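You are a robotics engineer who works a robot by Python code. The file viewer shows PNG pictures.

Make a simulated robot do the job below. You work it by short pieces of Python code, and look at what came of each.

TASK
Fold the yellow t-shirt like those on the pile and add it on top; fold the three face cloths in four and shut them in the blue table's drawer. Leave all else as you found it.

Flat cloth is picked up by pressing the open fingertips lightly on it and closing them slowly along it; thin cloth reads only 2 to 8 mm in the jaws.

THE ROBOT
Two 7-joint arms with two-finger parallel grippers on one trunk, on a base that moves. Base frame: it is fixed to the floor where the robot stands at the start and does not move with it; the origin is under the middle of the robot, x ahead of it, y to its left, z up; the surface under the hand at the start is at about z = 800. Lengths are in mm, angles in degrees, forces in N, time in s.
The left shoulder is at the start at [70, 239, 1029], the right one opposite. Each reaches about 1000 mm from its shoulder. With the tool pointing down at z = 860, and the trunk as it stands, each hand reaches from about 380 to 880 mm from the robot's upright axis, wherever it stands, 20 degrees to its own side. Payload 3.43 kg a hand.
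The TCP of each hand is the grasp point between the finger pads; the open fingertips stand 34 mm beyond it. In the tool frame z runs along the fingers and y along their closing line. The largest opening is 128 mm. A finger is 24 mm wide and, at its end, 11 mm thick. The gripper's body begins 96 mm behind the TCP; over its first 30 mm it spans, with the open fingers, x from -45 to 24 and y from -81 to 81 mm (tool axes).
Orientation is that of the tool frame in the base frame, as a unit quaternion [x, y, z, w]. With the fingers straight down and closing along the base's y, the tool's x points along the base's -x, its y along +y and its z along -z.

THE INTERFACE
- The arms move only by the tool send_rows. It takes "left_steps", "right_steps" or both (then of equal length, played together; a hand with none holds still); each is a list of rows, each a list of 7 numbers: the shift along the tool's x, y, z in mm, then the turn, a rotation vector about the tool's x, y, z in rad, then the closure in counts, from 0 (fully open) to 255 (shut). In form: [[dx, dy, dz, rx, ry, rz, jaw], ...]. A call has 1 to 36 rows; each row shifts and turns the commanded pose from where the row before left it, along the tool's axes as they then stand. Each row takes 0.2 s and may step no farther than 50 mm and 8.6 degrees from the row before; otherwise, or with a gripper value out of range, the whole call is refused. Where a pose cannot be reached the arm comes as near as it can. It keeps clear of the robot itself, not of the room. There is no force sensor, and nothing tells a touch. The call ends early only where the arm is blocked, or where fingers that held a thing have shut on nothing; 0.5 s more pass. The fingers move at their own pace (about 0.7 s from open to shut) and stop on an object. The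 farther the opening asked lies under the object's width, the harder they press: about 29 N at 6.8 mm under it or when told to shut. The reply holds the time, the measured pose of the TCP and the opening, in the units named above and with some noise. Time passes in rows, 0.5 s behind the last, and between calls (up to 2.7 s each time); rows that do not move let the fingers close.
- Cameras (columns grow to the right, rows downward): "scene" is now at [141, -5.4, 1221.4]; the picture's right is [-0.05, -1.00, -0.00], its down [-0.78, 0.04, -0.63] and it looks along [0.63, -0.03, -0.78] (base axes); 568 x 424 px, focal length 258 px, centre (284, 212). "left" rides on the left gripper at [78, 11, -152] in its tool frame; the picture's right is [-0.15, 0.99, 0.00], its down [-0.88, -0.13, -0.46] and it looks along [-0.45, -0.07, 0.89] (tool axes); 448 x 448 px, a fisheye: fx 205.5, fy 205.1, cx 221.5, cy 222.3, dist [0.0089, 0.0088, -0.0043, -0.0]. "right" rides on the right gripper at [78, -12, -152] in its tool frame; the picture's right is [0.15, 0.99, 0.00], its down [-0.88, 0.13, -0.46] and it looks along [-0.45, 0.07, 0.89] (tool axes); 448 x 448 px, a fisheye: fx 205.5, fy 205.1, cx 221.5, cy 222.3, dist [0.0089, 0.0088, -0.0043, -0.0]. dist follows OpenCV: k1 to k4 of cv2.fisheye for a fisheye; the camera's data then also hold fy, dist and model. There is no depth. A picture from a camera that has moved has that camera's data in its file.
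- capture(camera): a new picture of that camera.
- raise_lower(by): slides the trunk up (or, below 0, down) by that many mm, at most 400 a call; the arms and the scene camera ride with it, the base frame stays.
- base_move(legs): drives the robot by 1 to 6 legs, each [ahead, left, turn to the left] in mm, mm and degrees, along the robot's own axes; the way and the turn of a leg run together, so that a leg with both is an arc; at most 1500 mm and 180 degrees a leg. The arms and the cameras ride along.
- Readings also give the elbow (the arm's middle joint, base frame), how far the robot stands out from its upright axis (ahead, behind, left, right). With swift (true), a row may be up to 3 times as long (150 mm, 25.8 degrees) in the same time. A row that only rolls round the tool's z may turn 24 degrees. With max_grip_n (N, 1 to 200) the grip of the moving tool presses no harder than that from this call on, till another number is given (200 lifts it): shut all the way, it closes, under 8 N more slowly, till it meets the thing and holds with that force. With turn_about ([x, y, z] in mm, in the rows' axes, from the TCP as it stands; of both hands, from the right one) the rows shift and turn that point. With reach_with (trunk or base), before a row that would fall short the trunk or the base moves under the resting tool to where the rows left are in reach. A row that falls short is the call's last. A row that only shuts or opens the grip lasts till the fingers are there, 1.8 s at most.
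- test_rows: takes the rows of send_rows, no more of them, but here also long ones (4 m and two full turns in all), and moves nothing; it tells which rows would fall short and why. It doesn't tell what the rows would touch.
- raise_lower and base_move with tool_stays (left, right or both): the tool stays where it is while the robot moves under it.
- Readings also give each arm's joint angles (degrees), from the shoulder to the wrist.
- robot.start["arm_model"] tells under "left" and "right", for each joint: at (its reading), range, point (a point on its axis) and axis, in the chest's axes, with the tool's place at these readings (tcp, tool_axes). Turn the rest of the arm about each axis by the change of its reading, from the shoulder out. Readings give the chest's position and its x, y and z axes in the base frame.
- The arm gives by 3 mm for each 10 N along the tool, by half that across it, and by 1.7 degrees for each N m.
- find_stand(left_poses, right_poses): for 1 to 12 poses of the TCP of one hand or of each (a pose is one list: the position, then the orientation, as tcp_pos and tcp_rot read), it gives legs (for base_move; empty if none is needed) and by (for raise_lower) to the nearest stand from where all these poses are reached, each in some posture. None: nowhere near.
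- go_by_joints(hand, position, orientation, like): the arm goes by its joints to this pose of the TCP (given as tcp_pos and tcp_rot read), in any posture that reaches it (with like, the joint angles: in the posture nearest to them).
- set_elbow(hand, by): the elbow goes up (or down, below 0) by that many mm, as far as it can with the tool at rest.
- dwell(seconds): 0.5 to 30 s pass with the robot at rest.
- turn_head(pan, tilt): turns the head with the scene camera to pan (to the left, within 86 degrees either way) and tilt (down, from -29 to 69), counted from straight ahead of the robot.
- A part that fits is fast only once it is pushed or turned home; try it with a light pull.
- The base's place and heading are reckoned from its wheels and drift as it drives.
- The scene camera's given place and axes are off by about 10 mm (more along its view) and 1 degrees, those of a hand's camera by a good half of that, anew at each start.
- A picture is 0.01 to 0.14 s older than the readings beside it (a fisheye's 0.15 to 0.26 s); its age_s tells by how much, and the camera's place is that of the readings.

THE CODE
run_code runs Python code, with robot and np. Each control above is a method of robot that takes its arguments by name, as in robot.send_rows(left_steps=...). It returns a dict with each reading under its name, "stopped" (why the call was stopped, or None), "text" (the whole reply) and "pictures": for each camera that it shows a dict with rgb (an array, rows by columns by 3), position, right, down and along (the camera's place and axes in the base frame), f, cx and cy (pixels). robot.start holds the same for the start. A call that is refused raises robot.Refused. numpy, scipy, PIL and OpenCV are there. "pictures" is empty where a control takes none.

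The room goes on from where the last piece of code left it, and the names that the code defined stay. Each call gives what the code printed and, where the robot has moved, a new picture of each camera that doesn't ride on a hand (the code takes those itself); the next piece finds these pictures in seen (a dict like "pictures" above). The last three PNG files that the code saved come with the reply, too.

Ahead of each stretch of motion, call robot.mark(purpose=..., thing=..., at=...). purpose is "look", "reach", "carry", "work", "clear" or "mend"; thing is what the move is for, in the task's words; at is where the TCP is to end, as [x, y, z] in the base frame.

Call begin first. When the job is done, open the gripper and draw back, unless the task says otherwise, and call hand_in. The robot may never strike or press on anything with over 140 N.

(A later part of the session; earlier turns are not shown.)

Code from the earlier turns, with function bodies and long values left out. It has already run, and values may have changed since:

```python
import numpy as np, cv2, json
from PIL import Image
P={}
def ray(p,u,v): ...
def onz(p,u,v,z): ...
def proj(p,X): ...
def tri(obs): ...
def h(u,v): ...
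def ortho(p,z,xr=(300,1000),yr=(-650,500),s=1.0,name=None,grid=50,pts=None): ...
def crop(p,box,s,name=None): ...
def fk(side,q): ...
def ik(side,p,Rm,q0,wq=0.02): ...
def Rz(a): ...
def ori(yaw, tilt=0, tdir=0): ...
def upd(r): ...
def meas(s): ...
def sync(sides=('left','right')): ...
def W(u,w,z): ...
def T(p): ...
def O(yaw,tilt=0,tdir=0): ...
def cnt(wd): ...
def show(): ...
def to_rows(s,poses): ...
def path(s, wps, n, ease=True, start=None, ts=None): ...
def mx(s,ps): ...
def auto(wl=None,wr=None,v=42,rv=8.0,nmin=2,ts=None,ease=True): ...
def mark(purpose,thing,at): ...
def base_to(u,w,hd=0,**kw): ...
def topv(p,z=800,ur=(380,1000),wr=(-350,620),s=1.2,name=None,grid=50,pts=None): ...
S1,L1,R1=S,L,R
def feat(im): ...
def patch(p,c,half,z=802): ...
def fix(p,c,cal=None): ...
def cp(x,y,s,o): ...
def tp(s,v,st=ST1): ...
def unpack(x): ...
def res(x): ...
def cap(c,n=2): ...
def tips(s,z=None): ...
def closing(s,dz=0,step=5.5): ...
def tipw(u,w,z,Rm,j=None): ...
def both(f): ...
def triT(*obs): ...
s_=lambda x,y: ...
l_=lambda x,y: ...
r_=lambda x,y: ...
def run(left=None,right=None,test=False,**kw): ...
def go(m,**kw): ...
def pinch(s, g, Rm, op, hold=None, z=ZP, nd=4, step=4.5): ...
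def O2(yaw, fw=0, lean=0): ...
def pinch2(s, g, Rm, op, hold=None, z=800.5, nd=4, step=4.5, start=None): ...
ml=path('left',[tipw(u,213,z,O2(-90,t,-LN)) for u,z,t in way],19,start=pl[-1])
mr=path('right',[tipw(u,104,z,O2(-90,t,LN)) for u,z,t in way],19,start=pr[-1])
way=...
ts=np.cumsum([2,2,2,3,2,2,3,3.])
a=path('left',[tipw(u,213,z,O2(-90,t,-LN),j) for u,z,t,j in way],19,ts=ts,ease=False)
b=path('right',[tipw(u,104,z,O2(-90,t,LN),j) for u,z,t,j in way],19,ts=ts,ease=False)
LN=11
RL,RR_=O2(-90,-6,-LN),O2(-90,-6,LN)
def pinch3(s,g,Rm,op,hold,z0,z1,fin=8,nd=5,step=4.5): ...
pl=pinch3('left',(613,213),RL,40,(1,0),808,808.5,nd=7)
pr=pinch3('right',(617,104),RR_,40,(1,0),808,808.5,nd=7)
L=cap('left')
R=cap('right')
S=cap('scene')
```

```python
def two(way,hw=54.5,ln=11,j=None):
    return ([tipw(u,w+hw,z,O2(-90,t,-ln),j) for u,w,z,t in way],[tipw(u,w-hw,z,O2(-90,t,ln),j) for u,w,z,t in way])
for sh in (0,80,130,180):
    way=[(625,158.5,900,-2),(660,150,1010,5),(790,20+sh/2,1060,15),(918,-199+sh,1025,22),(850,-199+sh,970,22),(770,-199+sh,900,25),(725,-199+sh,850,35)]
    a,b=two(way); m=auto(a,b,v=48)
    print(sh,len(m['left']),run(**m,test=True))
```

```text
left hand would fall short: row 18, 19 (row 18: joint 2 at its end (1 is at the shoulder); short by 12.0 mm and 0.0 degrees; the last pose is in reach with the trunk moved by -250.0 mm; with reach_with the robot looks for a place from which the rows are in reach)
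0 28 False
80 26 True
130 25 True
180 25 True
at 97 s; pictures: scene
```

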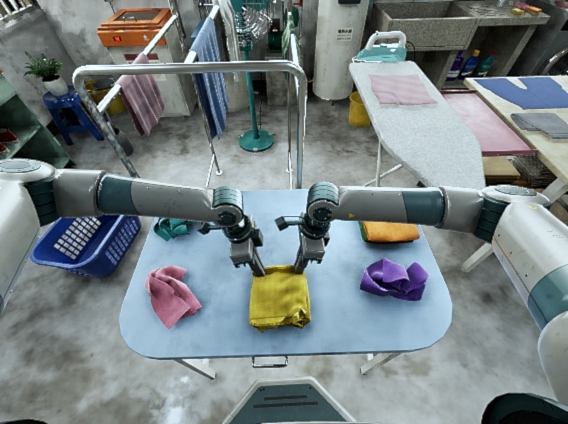

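```python
mark('carry','yellow t-shirt',W(715,-145,880))
a,b=two([(618,158.5,880,-3),(630,155,980,2),(720,120,1050,10)])
go(auto(a,b,v=34)); show()
base_to(155,45); show()
L=cap('left');R=cap('right');S=cap('scene',3)
crop(S,(200,120,460,320),4,'a.png');crop(R,(0,0,448,448),2,'b.png');topv(S,828,(650,980),(-360,-30),3,'c.png');
```

```text
left uwz [ 714.5  179.1 1083.6] cmd [ 714.2  181.  1082.9] w 7.8 q [97, 26, -96, 114, 85, -73, -1]
right uwz [ 713.6   60.1 1083.2] cmd [ 714.2   59.  1082.9] w 8.3 q [82, 36, -77, 119, -100, 88, -9]
t 100.5 base [155. 156.] -22.0 chest z 1298.8
left uwz [ 714.1   68.8 1083.6] cmd [ 714.1   68.8 1083.6] w 7.8 q [97, 26, -96, 115, 85, -73, -1]
right uwz [ 713.4  -51.3 1083.2] cmd [ 713.4  -51.3 1083.2] w 8.3 q [82, 36, -77, 119, -100, 88, -9]
t 102.8 base [157.  47.] -21.6 chest z 1298.8
at 103 s; pictures: scene, a.png, b.png, c.png
```

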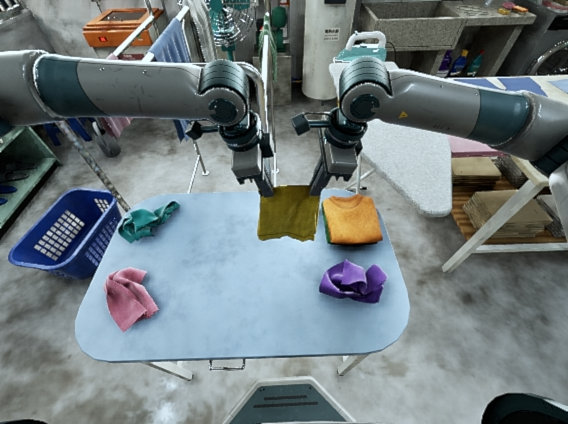

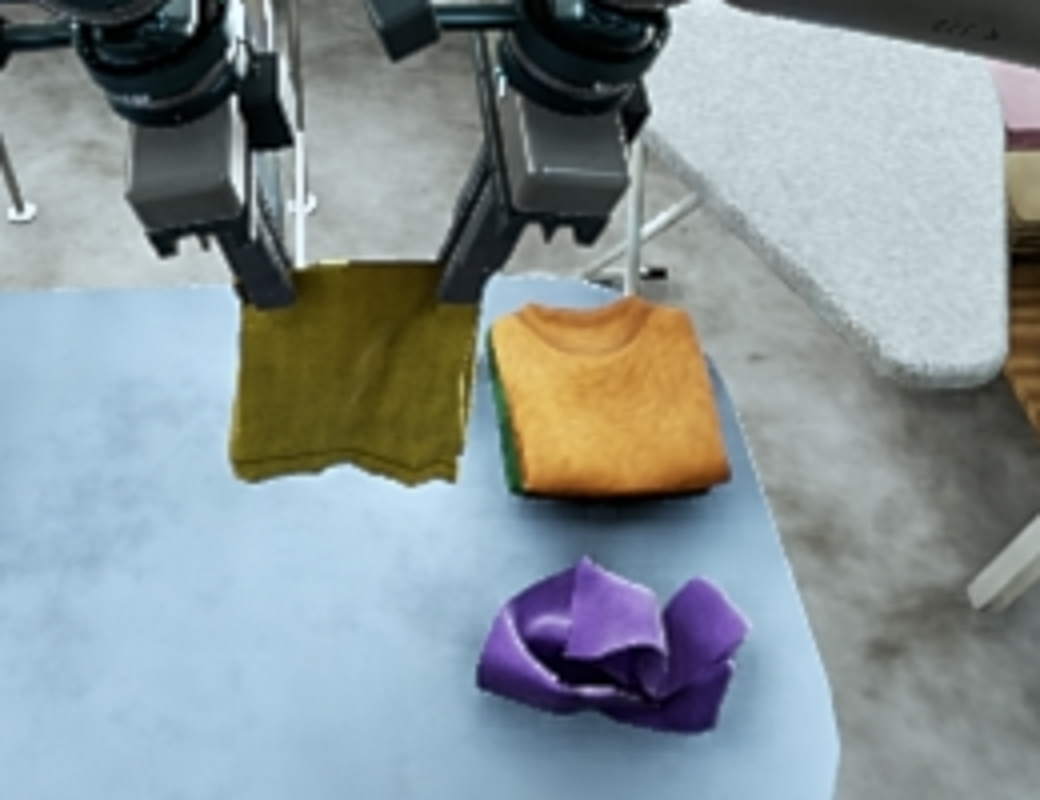

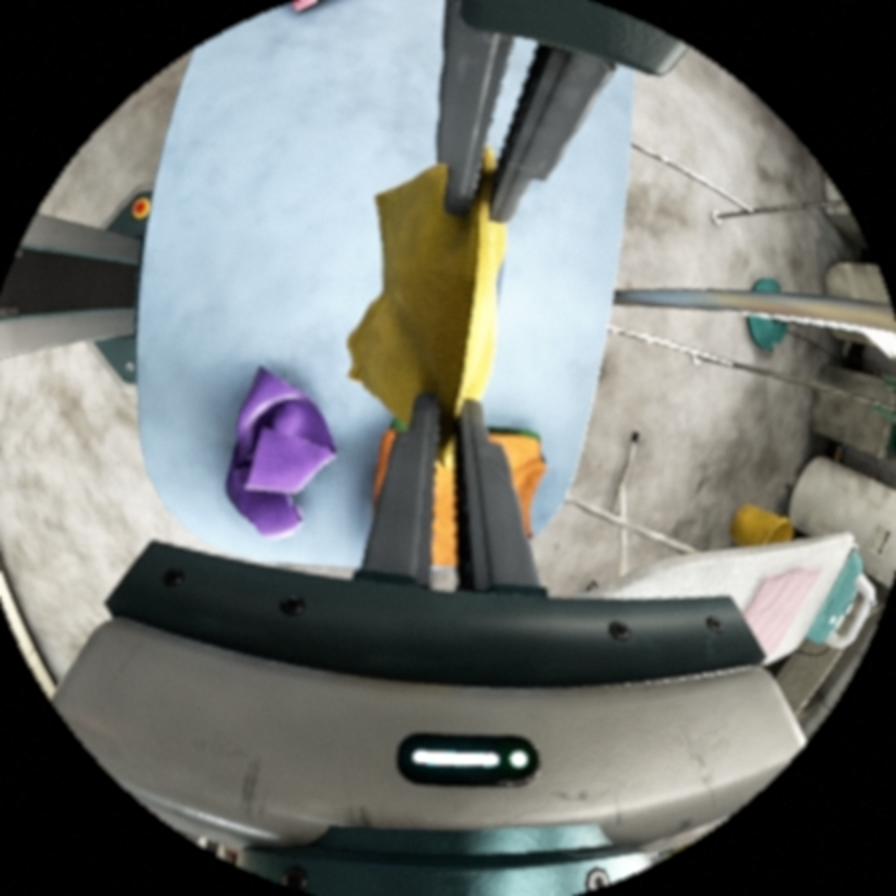

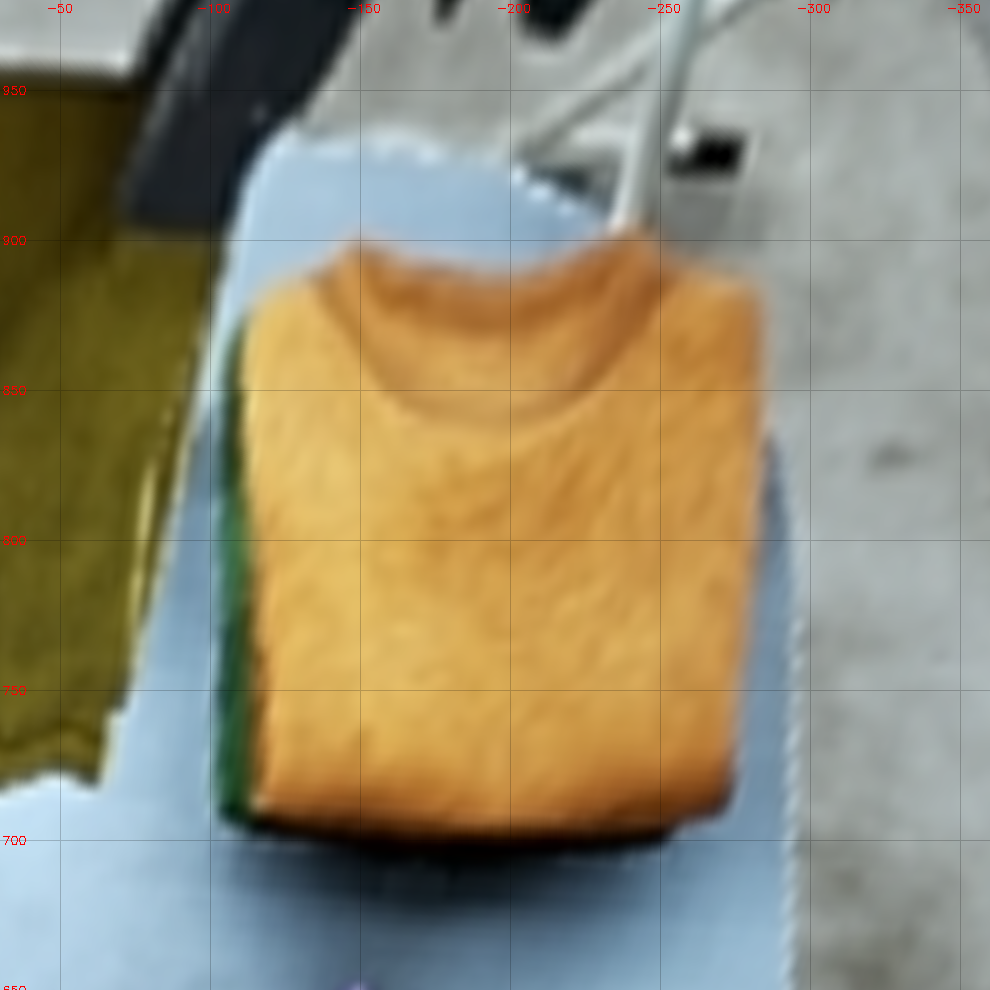

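```python
s_=lambda x,y:(S,cp(x,y,4,(200,120)))
print('hemL',triT(s_(243,482),(R,h(377,197))),'hemR',triT(s_(412,487),(R,h(349,345))),'hemR2',triT(s_(455,482),(R,h(349,377))))
print('pile nearL',triT(s_(524,490),(R,h(385,432))),'neckL',triT(s_(530,303),(R,h(546,462))))
crop(L,(60,100,360,360),3.5,'a.png');crop(R,(140,60,300,240),5.5,'b.png');
for z in (822,830,838): 
    ims=[topv(p,z,(680,930),(-310,-80),1.3,None,50) for p in (fix(S1,'scene'),fix(L1,'left'),fix(R1,'right'))]
    A=np.hstack(ims) if z==822 else np.vstack([A,np.hstack(ims)])
Image.fromarray(A).save('c.png')
```

```text
hemL (array([673.,  92., 912.]), [0.0, 0.0]) hemR (array([666., -24., 907.]), [3.2, 3.2]) hemR2 (array([669., -52., 908.]), [1.4, 1.4])
pile nearL (array([ 708., -116.,  830.]), [2.2, 2.2]) neckL (array([ 898., -145.,  827.]), [4.8, 4.8])
at 103 s; pictures: a.png, b.png, c.png
```

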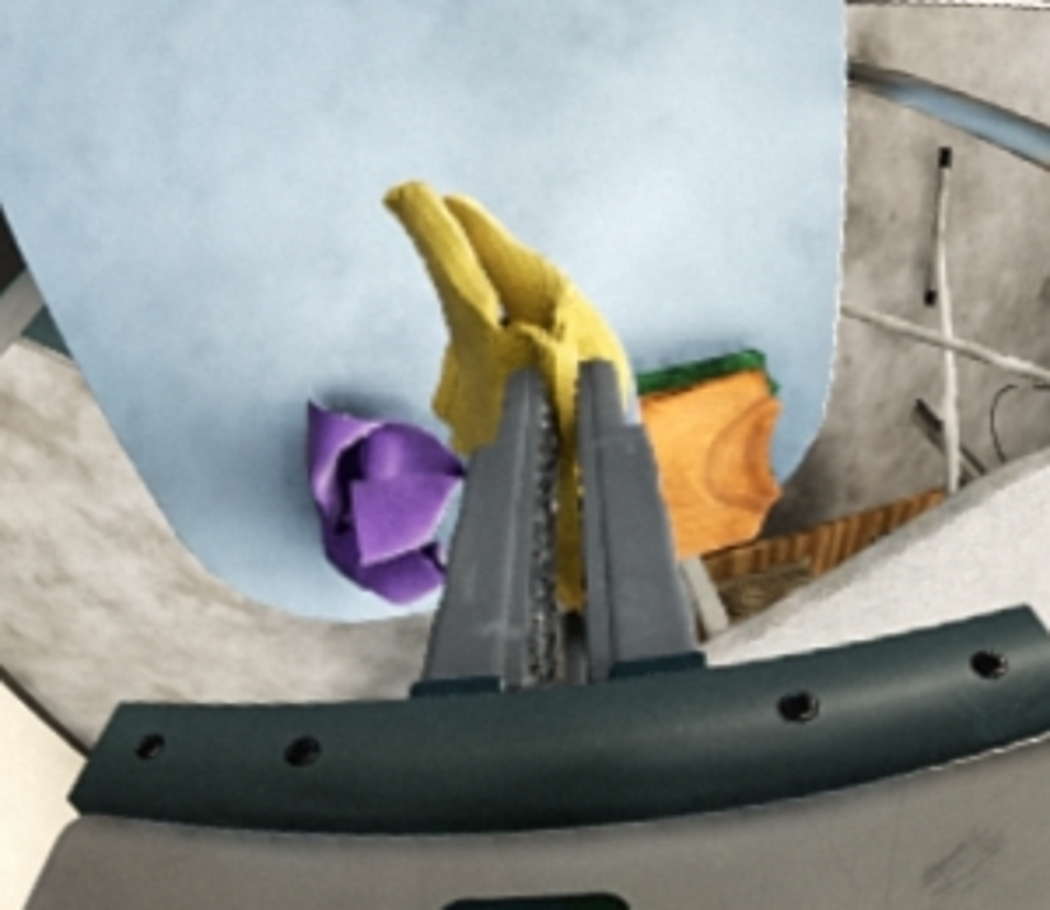

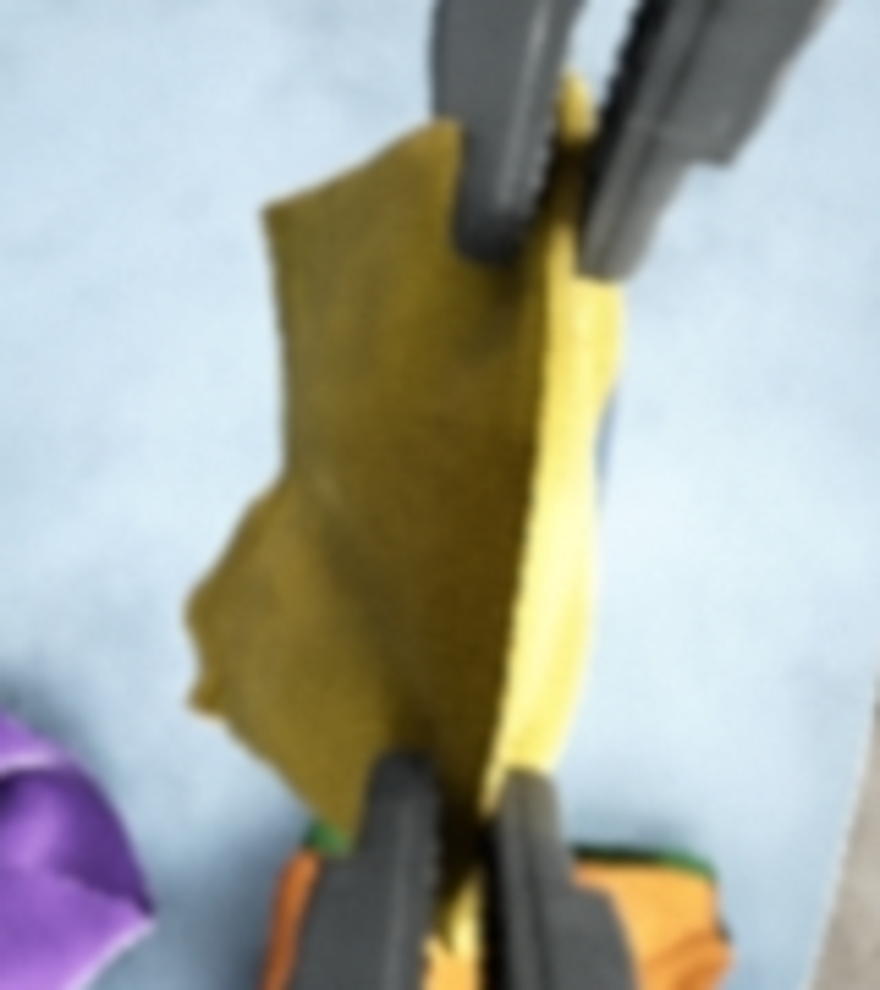

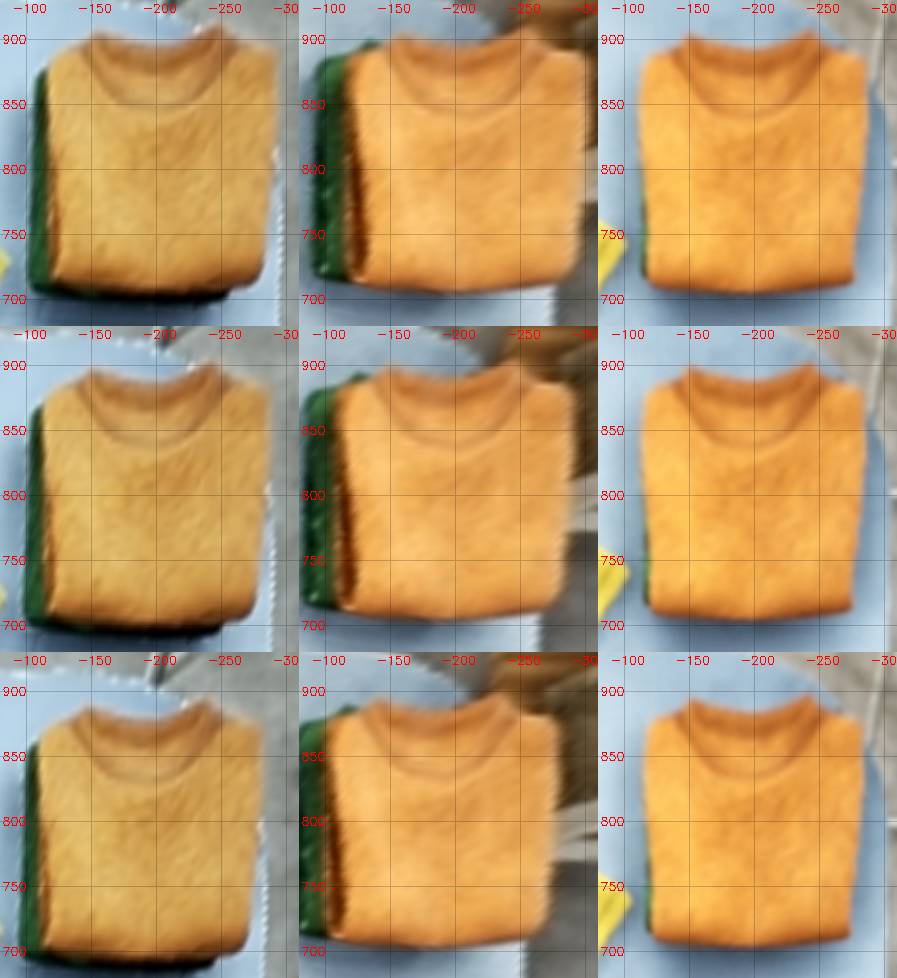

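```python
mark('carry','yellow t-shirt',W(715,-140,880))
a,b=two([(810,-130,1045,30),(900,-195,1012,46)])
go(auto(a,b,v=32)); show()
L=cap('left');R=cap('right');S=cap('scene',3)
crop(S,(260,110,440,290),5.5,'a.png');crop(R,(60,40,340,320),3.5,'b.png');crop(L,(60,100,340,360),3.5,'c.png');
```

```text
left uwz [ 876.  -135.8 1034.9] cmd [ 876.  -134.  1035.2] w 7.4 q [90, -3, -107, 84, 42, -65, 11]
right uwz [ 875.7 -256.1 1035.4] cmd [ 876.  -256.  1035.2] w 8.0 q [68, 58, -77, 110, -135, 53, -32]
t 106.8 base [157.  47.] -21.6 chest z 1299.3
at 107 s; pictures: scene, a.png, b.png, c.png
```

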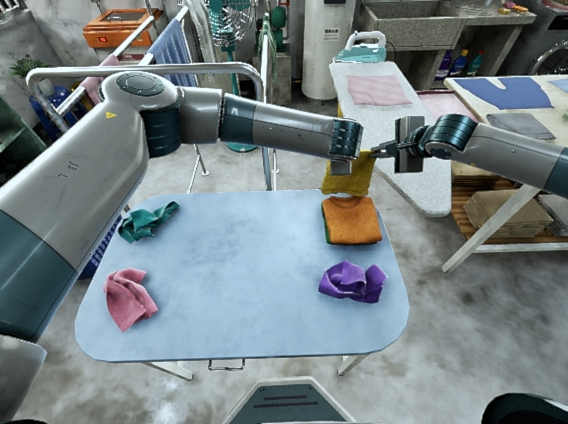

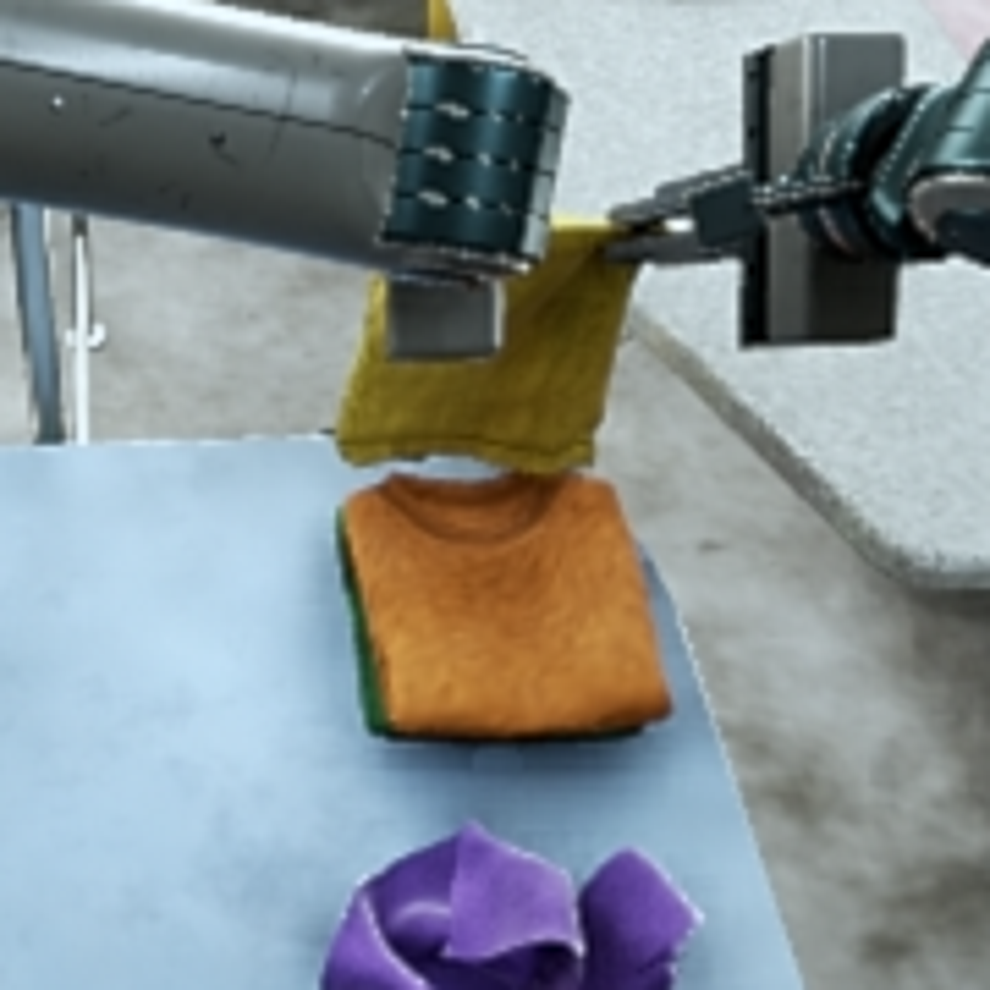

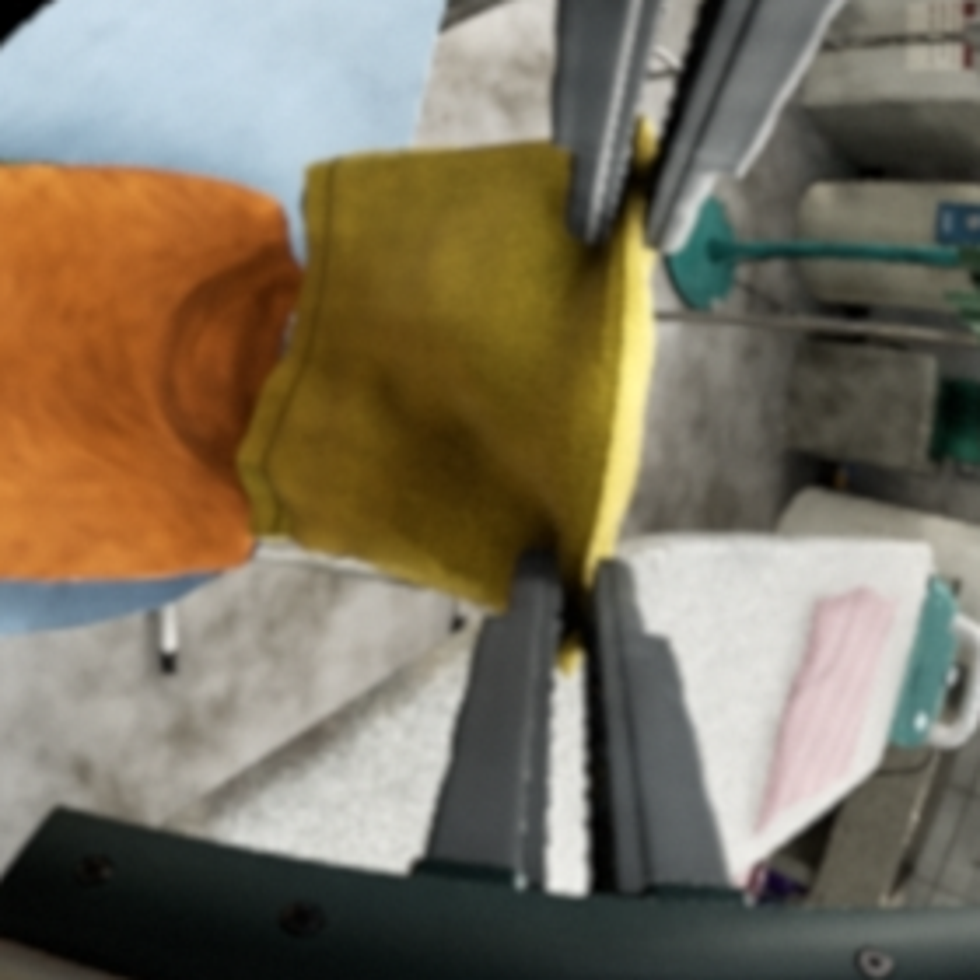

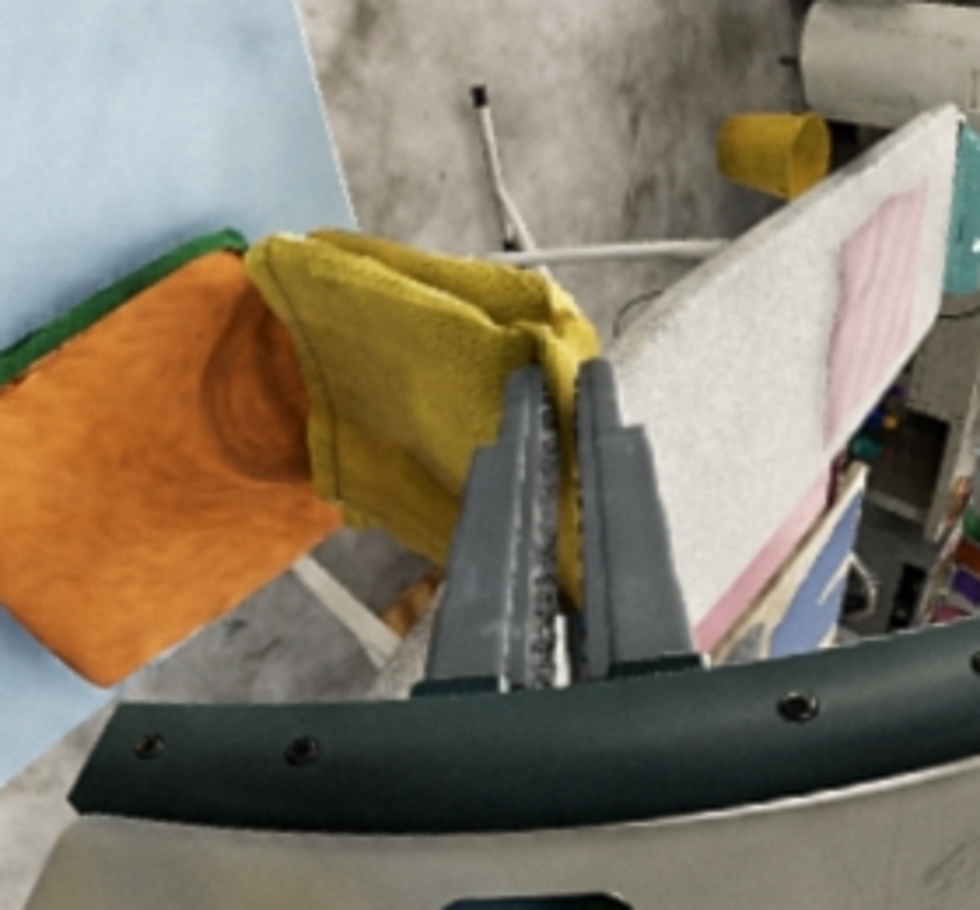

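```python
s_=lambda x,y:(S,cp(x,y,5.5,(260,110))); r_=lambda x,y:(R,cp(x,y,3.5,(60,40))); l_=lambda x,y:(L,cp(x,y,3.5,(60,100)))
print('hemL',triT(s_(355,464),r_(303,210),l_(246,262)),'hemR',triT(s_(532,475),r_(237,465),l_(318,497)),'hemR2',triT(s_(592,463),r_(256,533),l_(350,525)))
print('hem mid',triT(s_(470,455),r_(290,345)),'shoulderL',triT(s_(338,425),l_(312,233)))
```

```text
hemL (array([ 884., -120.,  849.]), [3.6, 3.0, 4.1]) hemR (array([ 862., -228.,  864.]), [7.6, 4.4, 3.5]) hemR2 (array([ 871., -260.,  861.]), [1.3, 1.9, 1.2])
hem mid (array([ 879., -185.,  865.]), [1.6, 1.6]) shoulderL (array([ 903., -111.,  870.]), [2.4, 2.4])
at 107 s; pictures: none, as the robot has not moved
```

```python
mark('carry','yellow t-shirt',W(715,-135,878))
a,b=two([(897,-194,990,46),(860,-194,974,46),(808,-194,934,45),(765,-194,890,44),(738,-194,856,42)])
go(auto(a,b,v=20)); show()
L=cap('left');R=cap('right');S=cap('scene',3)
crop(S,(260,130,440,310),5.5,'a.png');topv(R,845,(660,950),(-330,-60),3.5,'b.png');crop(L,(60,100,340,360),3.5,'c.png');
```

```text
left uwz [ 715.5 -134.5  881.2] cmd [ 715.7 -133.   880.8] w 7.4 q [76, -6, -115, 98, 27, -78, 29]
right uwz [ 715.6 -254.9  881.2] cmd [ 715.7 -255.   880.8] w 8.2 q [45, 65, -79, 125, -164, 50, -13]
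t 111.0 base [157.  47.] -21.6 chest z 1298.2
at 114 s; pictures: scene, a.png, b.png, c.png
```

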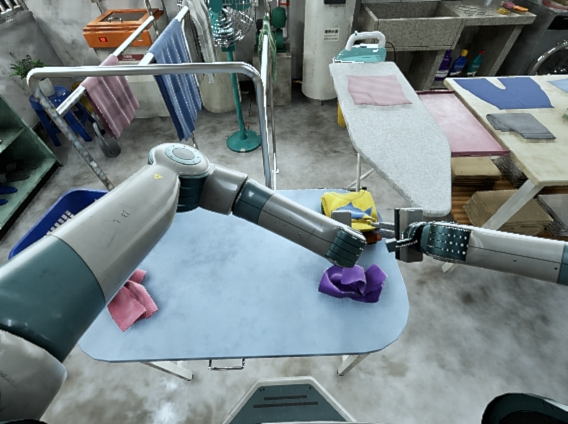

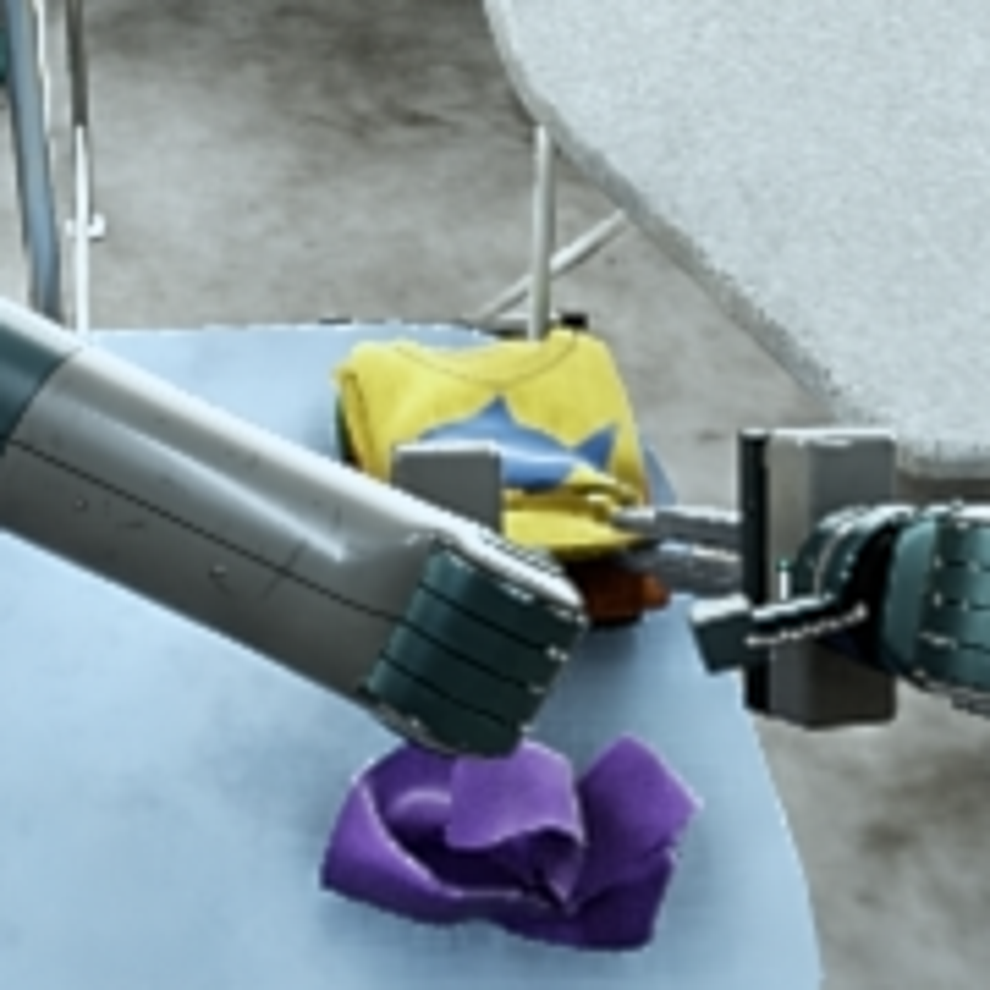

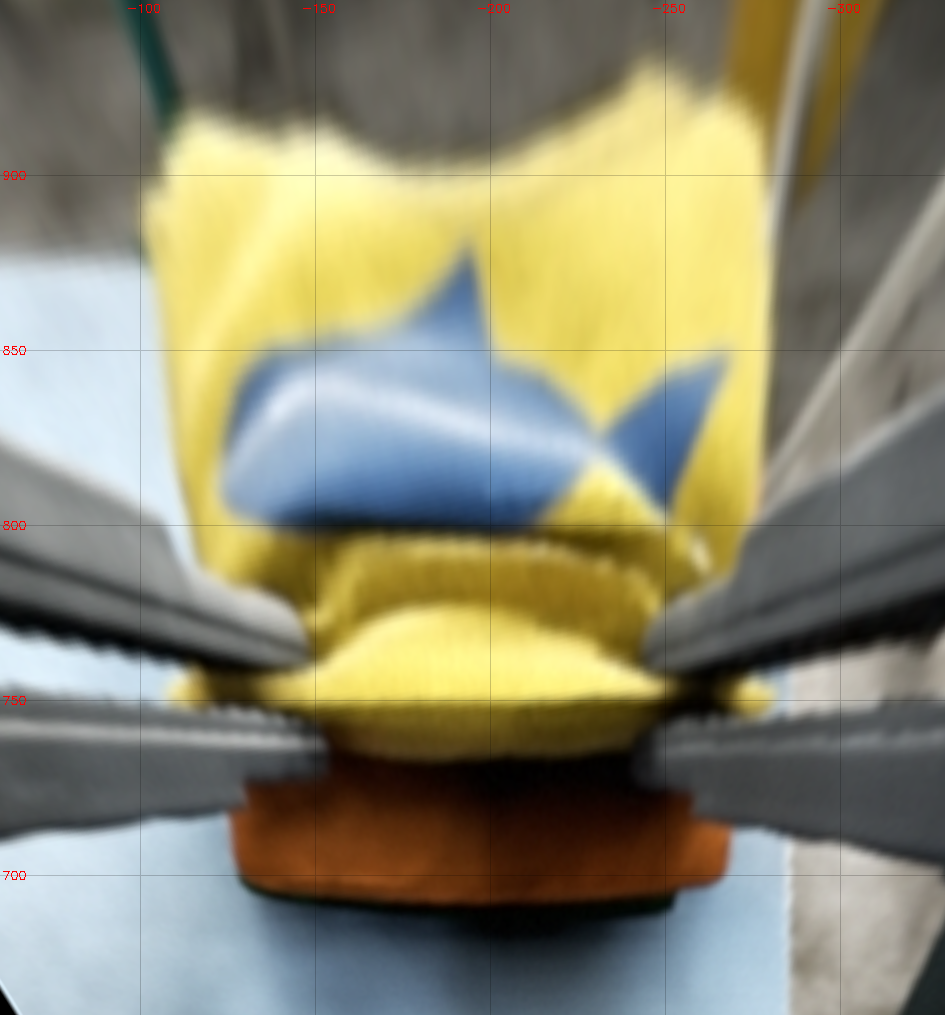

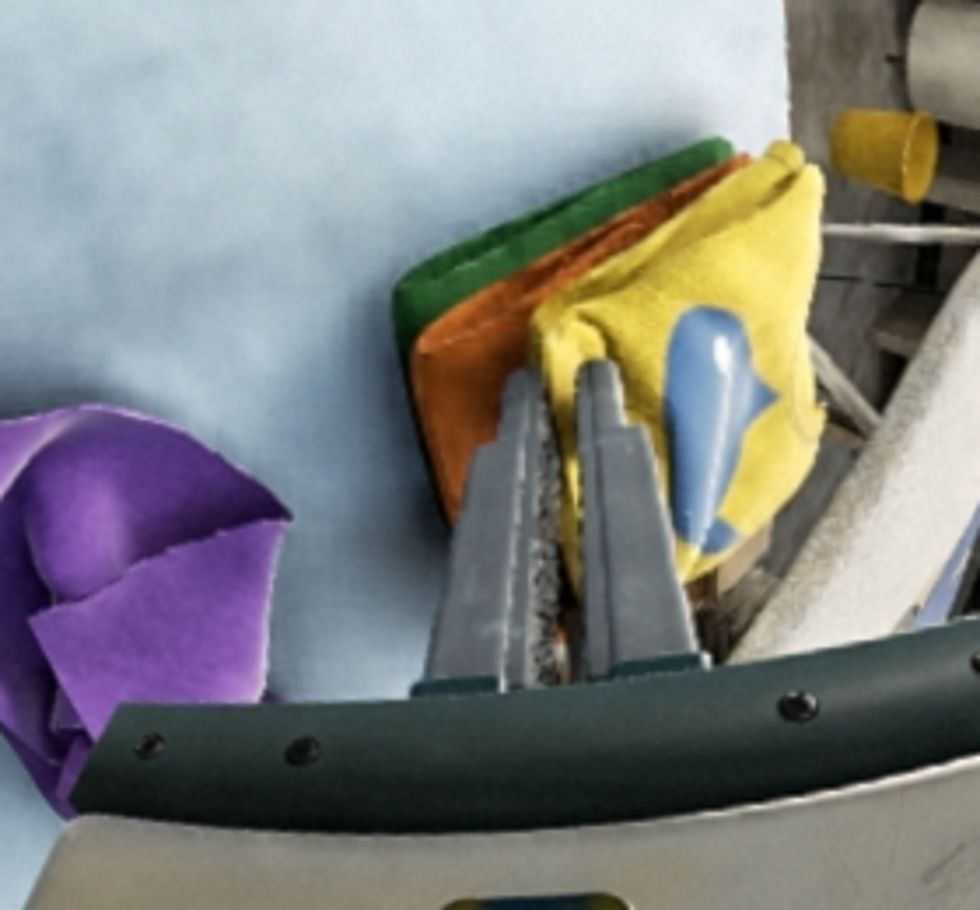

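```python
mark('carry','yellow t-shirt',W(702,-133,872))
a,b=two([(723,-194,848,40)]); m=auto(a,b,nmin=3); go(m)
mark('clear','yellow t-shirt',W(640,-60,1000))
a,b=two([(719,-194,850,40)],j=cnt(24)); a2,b2=two([(692,-194,852,38),(672,-194,885,32)],j=cnt(28))
a+=a2+[tipw(640,-40,960,O2(-70,10,-5),cnt(40))]; b+=b2+[tipw(620,-330,960,O2(-60,5,5),cnt(40))]
ts=np.cumsum([2,3,2,5.])
go(dict(left=path('left',a,13,ts=ts,ease=False),right=path('right',b,13,ts=ts,ease=False))); show()
L=cap('left');R=cap('right');S=cap('scene',3)
topv(S,845,(660,950),(-330,-60),3.5,'a.png');crop(R,(0,0,448,448),2.2,'b.png');crop(L,(0,0,448,448),2.2,'c.png');
```

```text
left uwz [633.8 -38.  993.3] cmd [634.1 -37.  993.4] w 41.3 q [81, 8, -92, 114, 69, -88, 35]
right uwz [ 616.9 -333.3  993.5] cmd [ 617.  -333.   993.7] w 41.1 q [71, 75, -80, 128, -100, 79, -67]
t 120.1 base [157.  47.] -21.6 chest z 1299.2
at 120 s; pictures: scene, a.png, b.png, c.png
```

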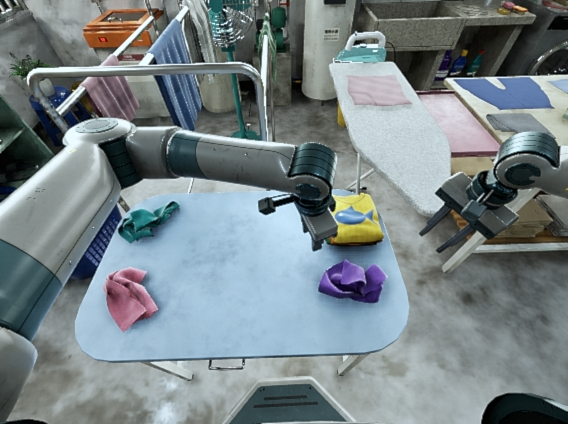

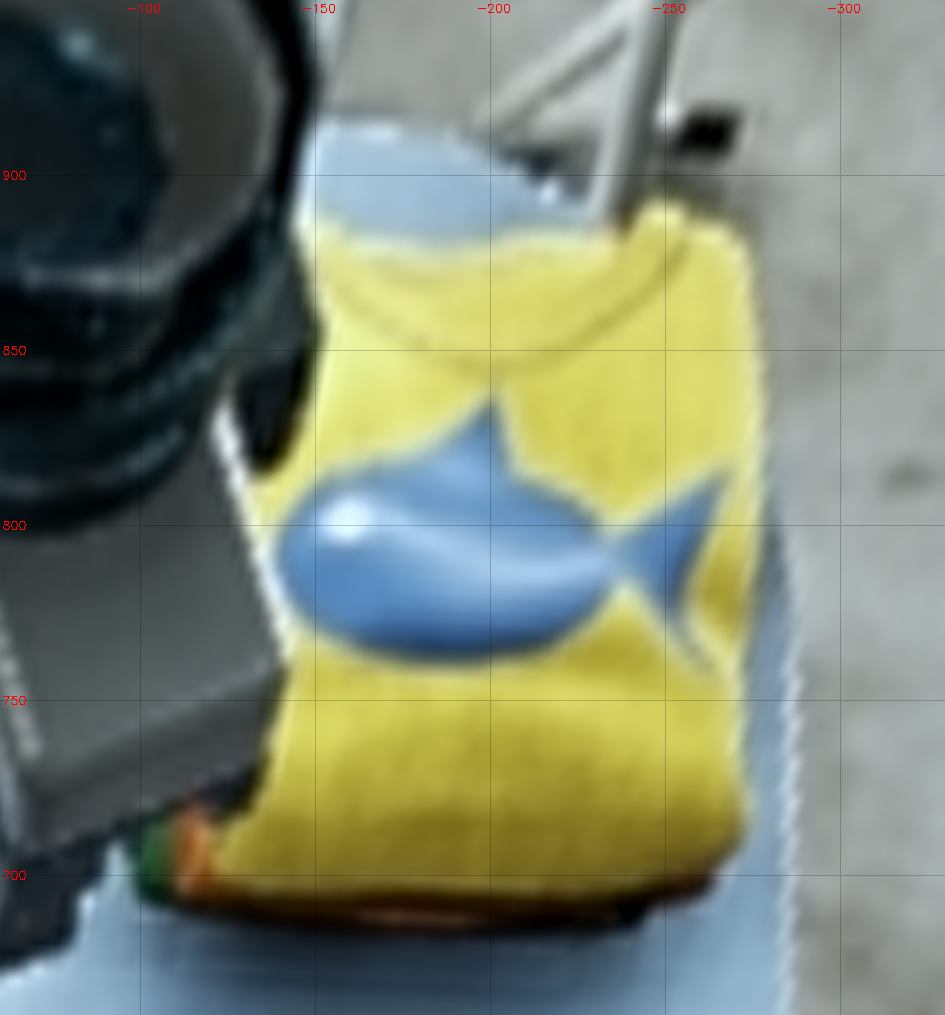

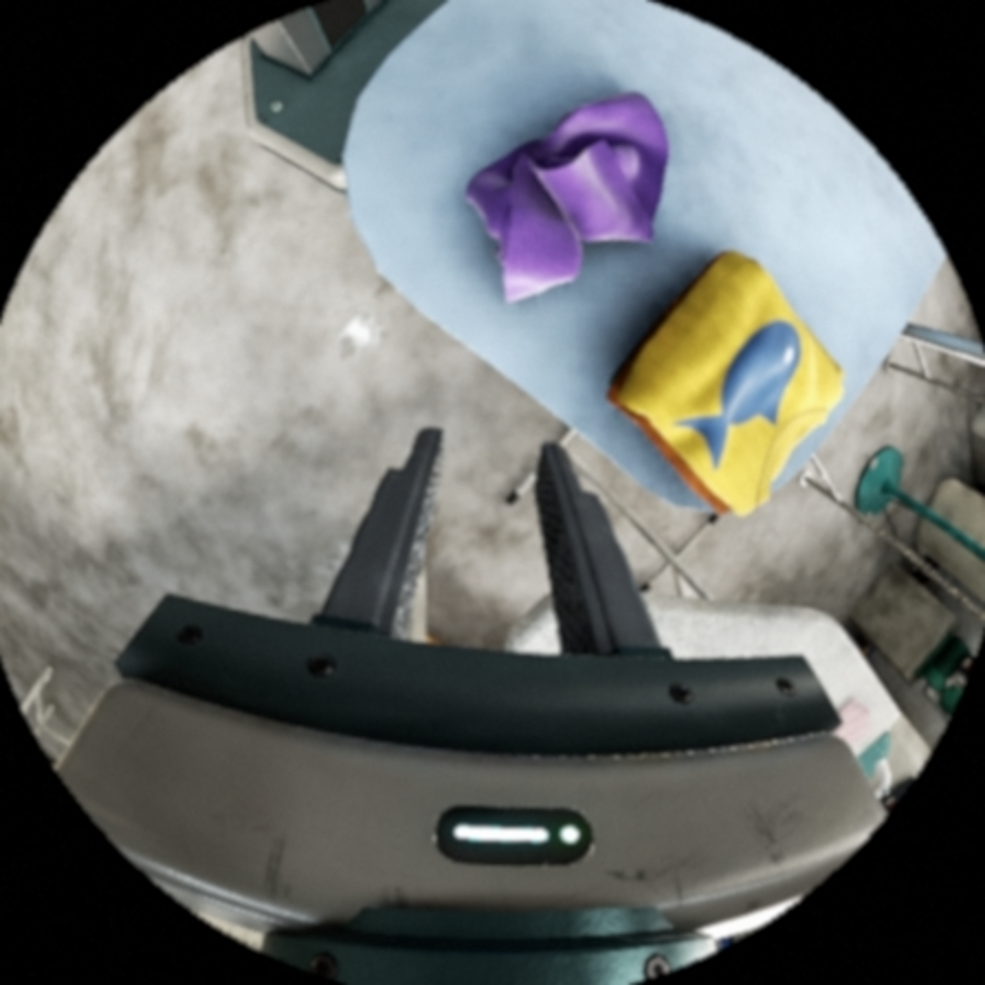

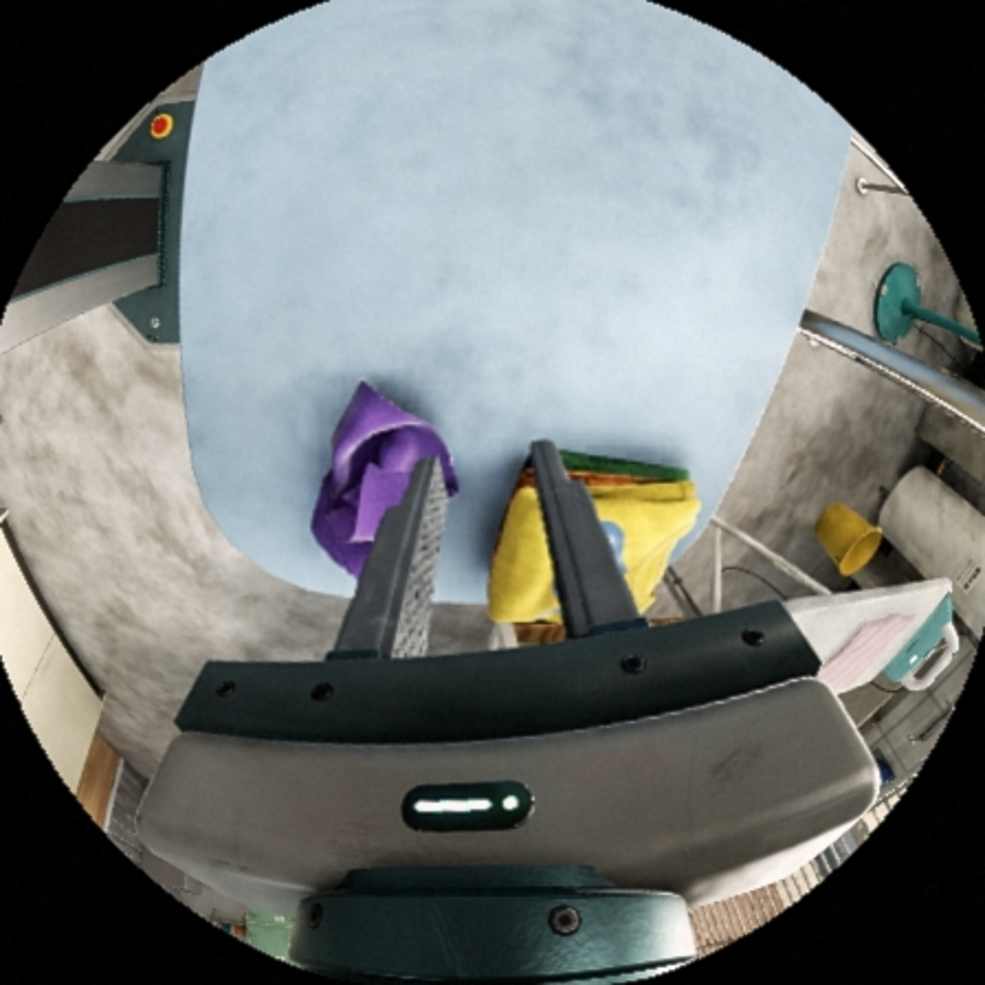

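```python
S=cap('scene',6);L=cap('left',3);R=cap('right',4)
crop(R,(260,100,400,245),7,'b.png');crop(L,(205,185,335,295),7,'c.png')
sw=lambda u,w:(S,proj(S,W(u,w,845)))
print('eye',triT(sw(801,-159),(R,cp(790,354,2.2,(0,0)))),'fin',triT(sw(838,-201),(R,cp(777,423,2.2,(0,0)))),'tailtop',triT(sw(816,-269),(R,cp(717,470,2.2,(0,0)))),'tailbot',triT(sw(759,-264),(R,cp(674,423,2.2,(0,0)))),'waist',triT(sw(790,-236),(R,cp(724,415,2.2,(0,0)))))
crop(S,(305,185,400,310),8,'a.png');
```

```text
eye (array([ 782., -152.,  870.]), [0.0, 0.0]) fin (array([ 822., -194.,  864.]), [0.4, 0.4]) tailtop (array([ 798., -258.,  868.]), [0.8, 0.8]) tailbot (array([ 746., -256.,  862.]), [1.2, 1.2]) waist (array([ 770., -226.,  869.]), [1.1, 1.1])
at 120 s; pictures: b.png, c.png, a.png
```

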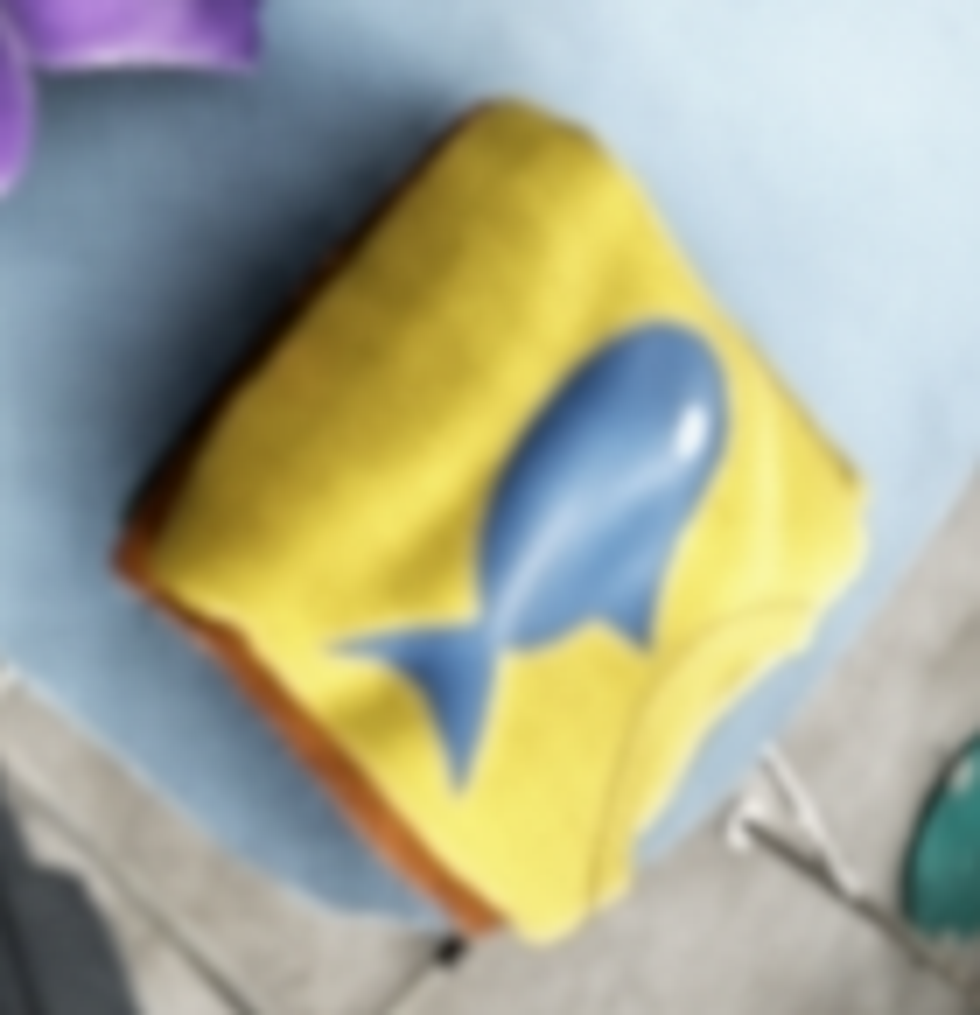

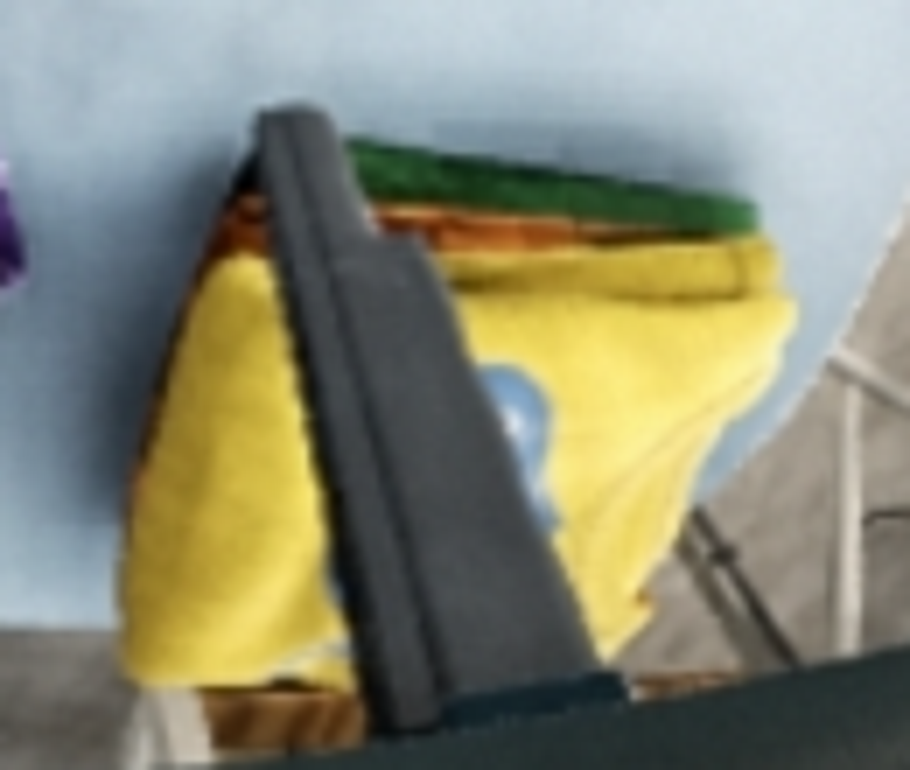

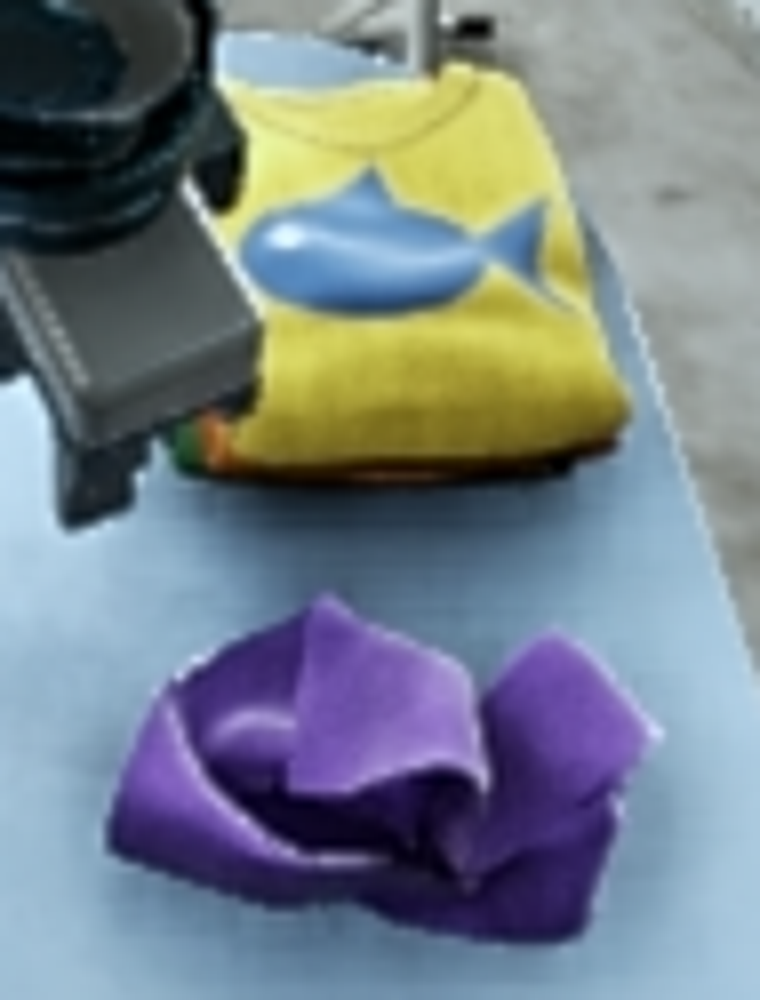

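```python
def enh(im,g=0.75):
    a=np.asarray(im).astype(np.uint8); lab=cv2.cvtColor(a,cv2.COLOR_RGB2LAB); lab[...,0]=cv2.createCLAHE(3.0,(3,3)).apply(lab[...,0]); return Image.fromarray(cv2.cvtColor(lab,cv2.COLOR_LAB2RGB))
R0=fix(P['right'],'right')
enh(crop(R0,(125,0,320,135),5.5)).save('a.png');enh(crop(R,(200,30,315,145),9)).save('b.png');enh(crop(L,(130,160,225,275),9)).save('c.png')
```

```text
at 120 s; pictures: a.png, b.png, c.png
```

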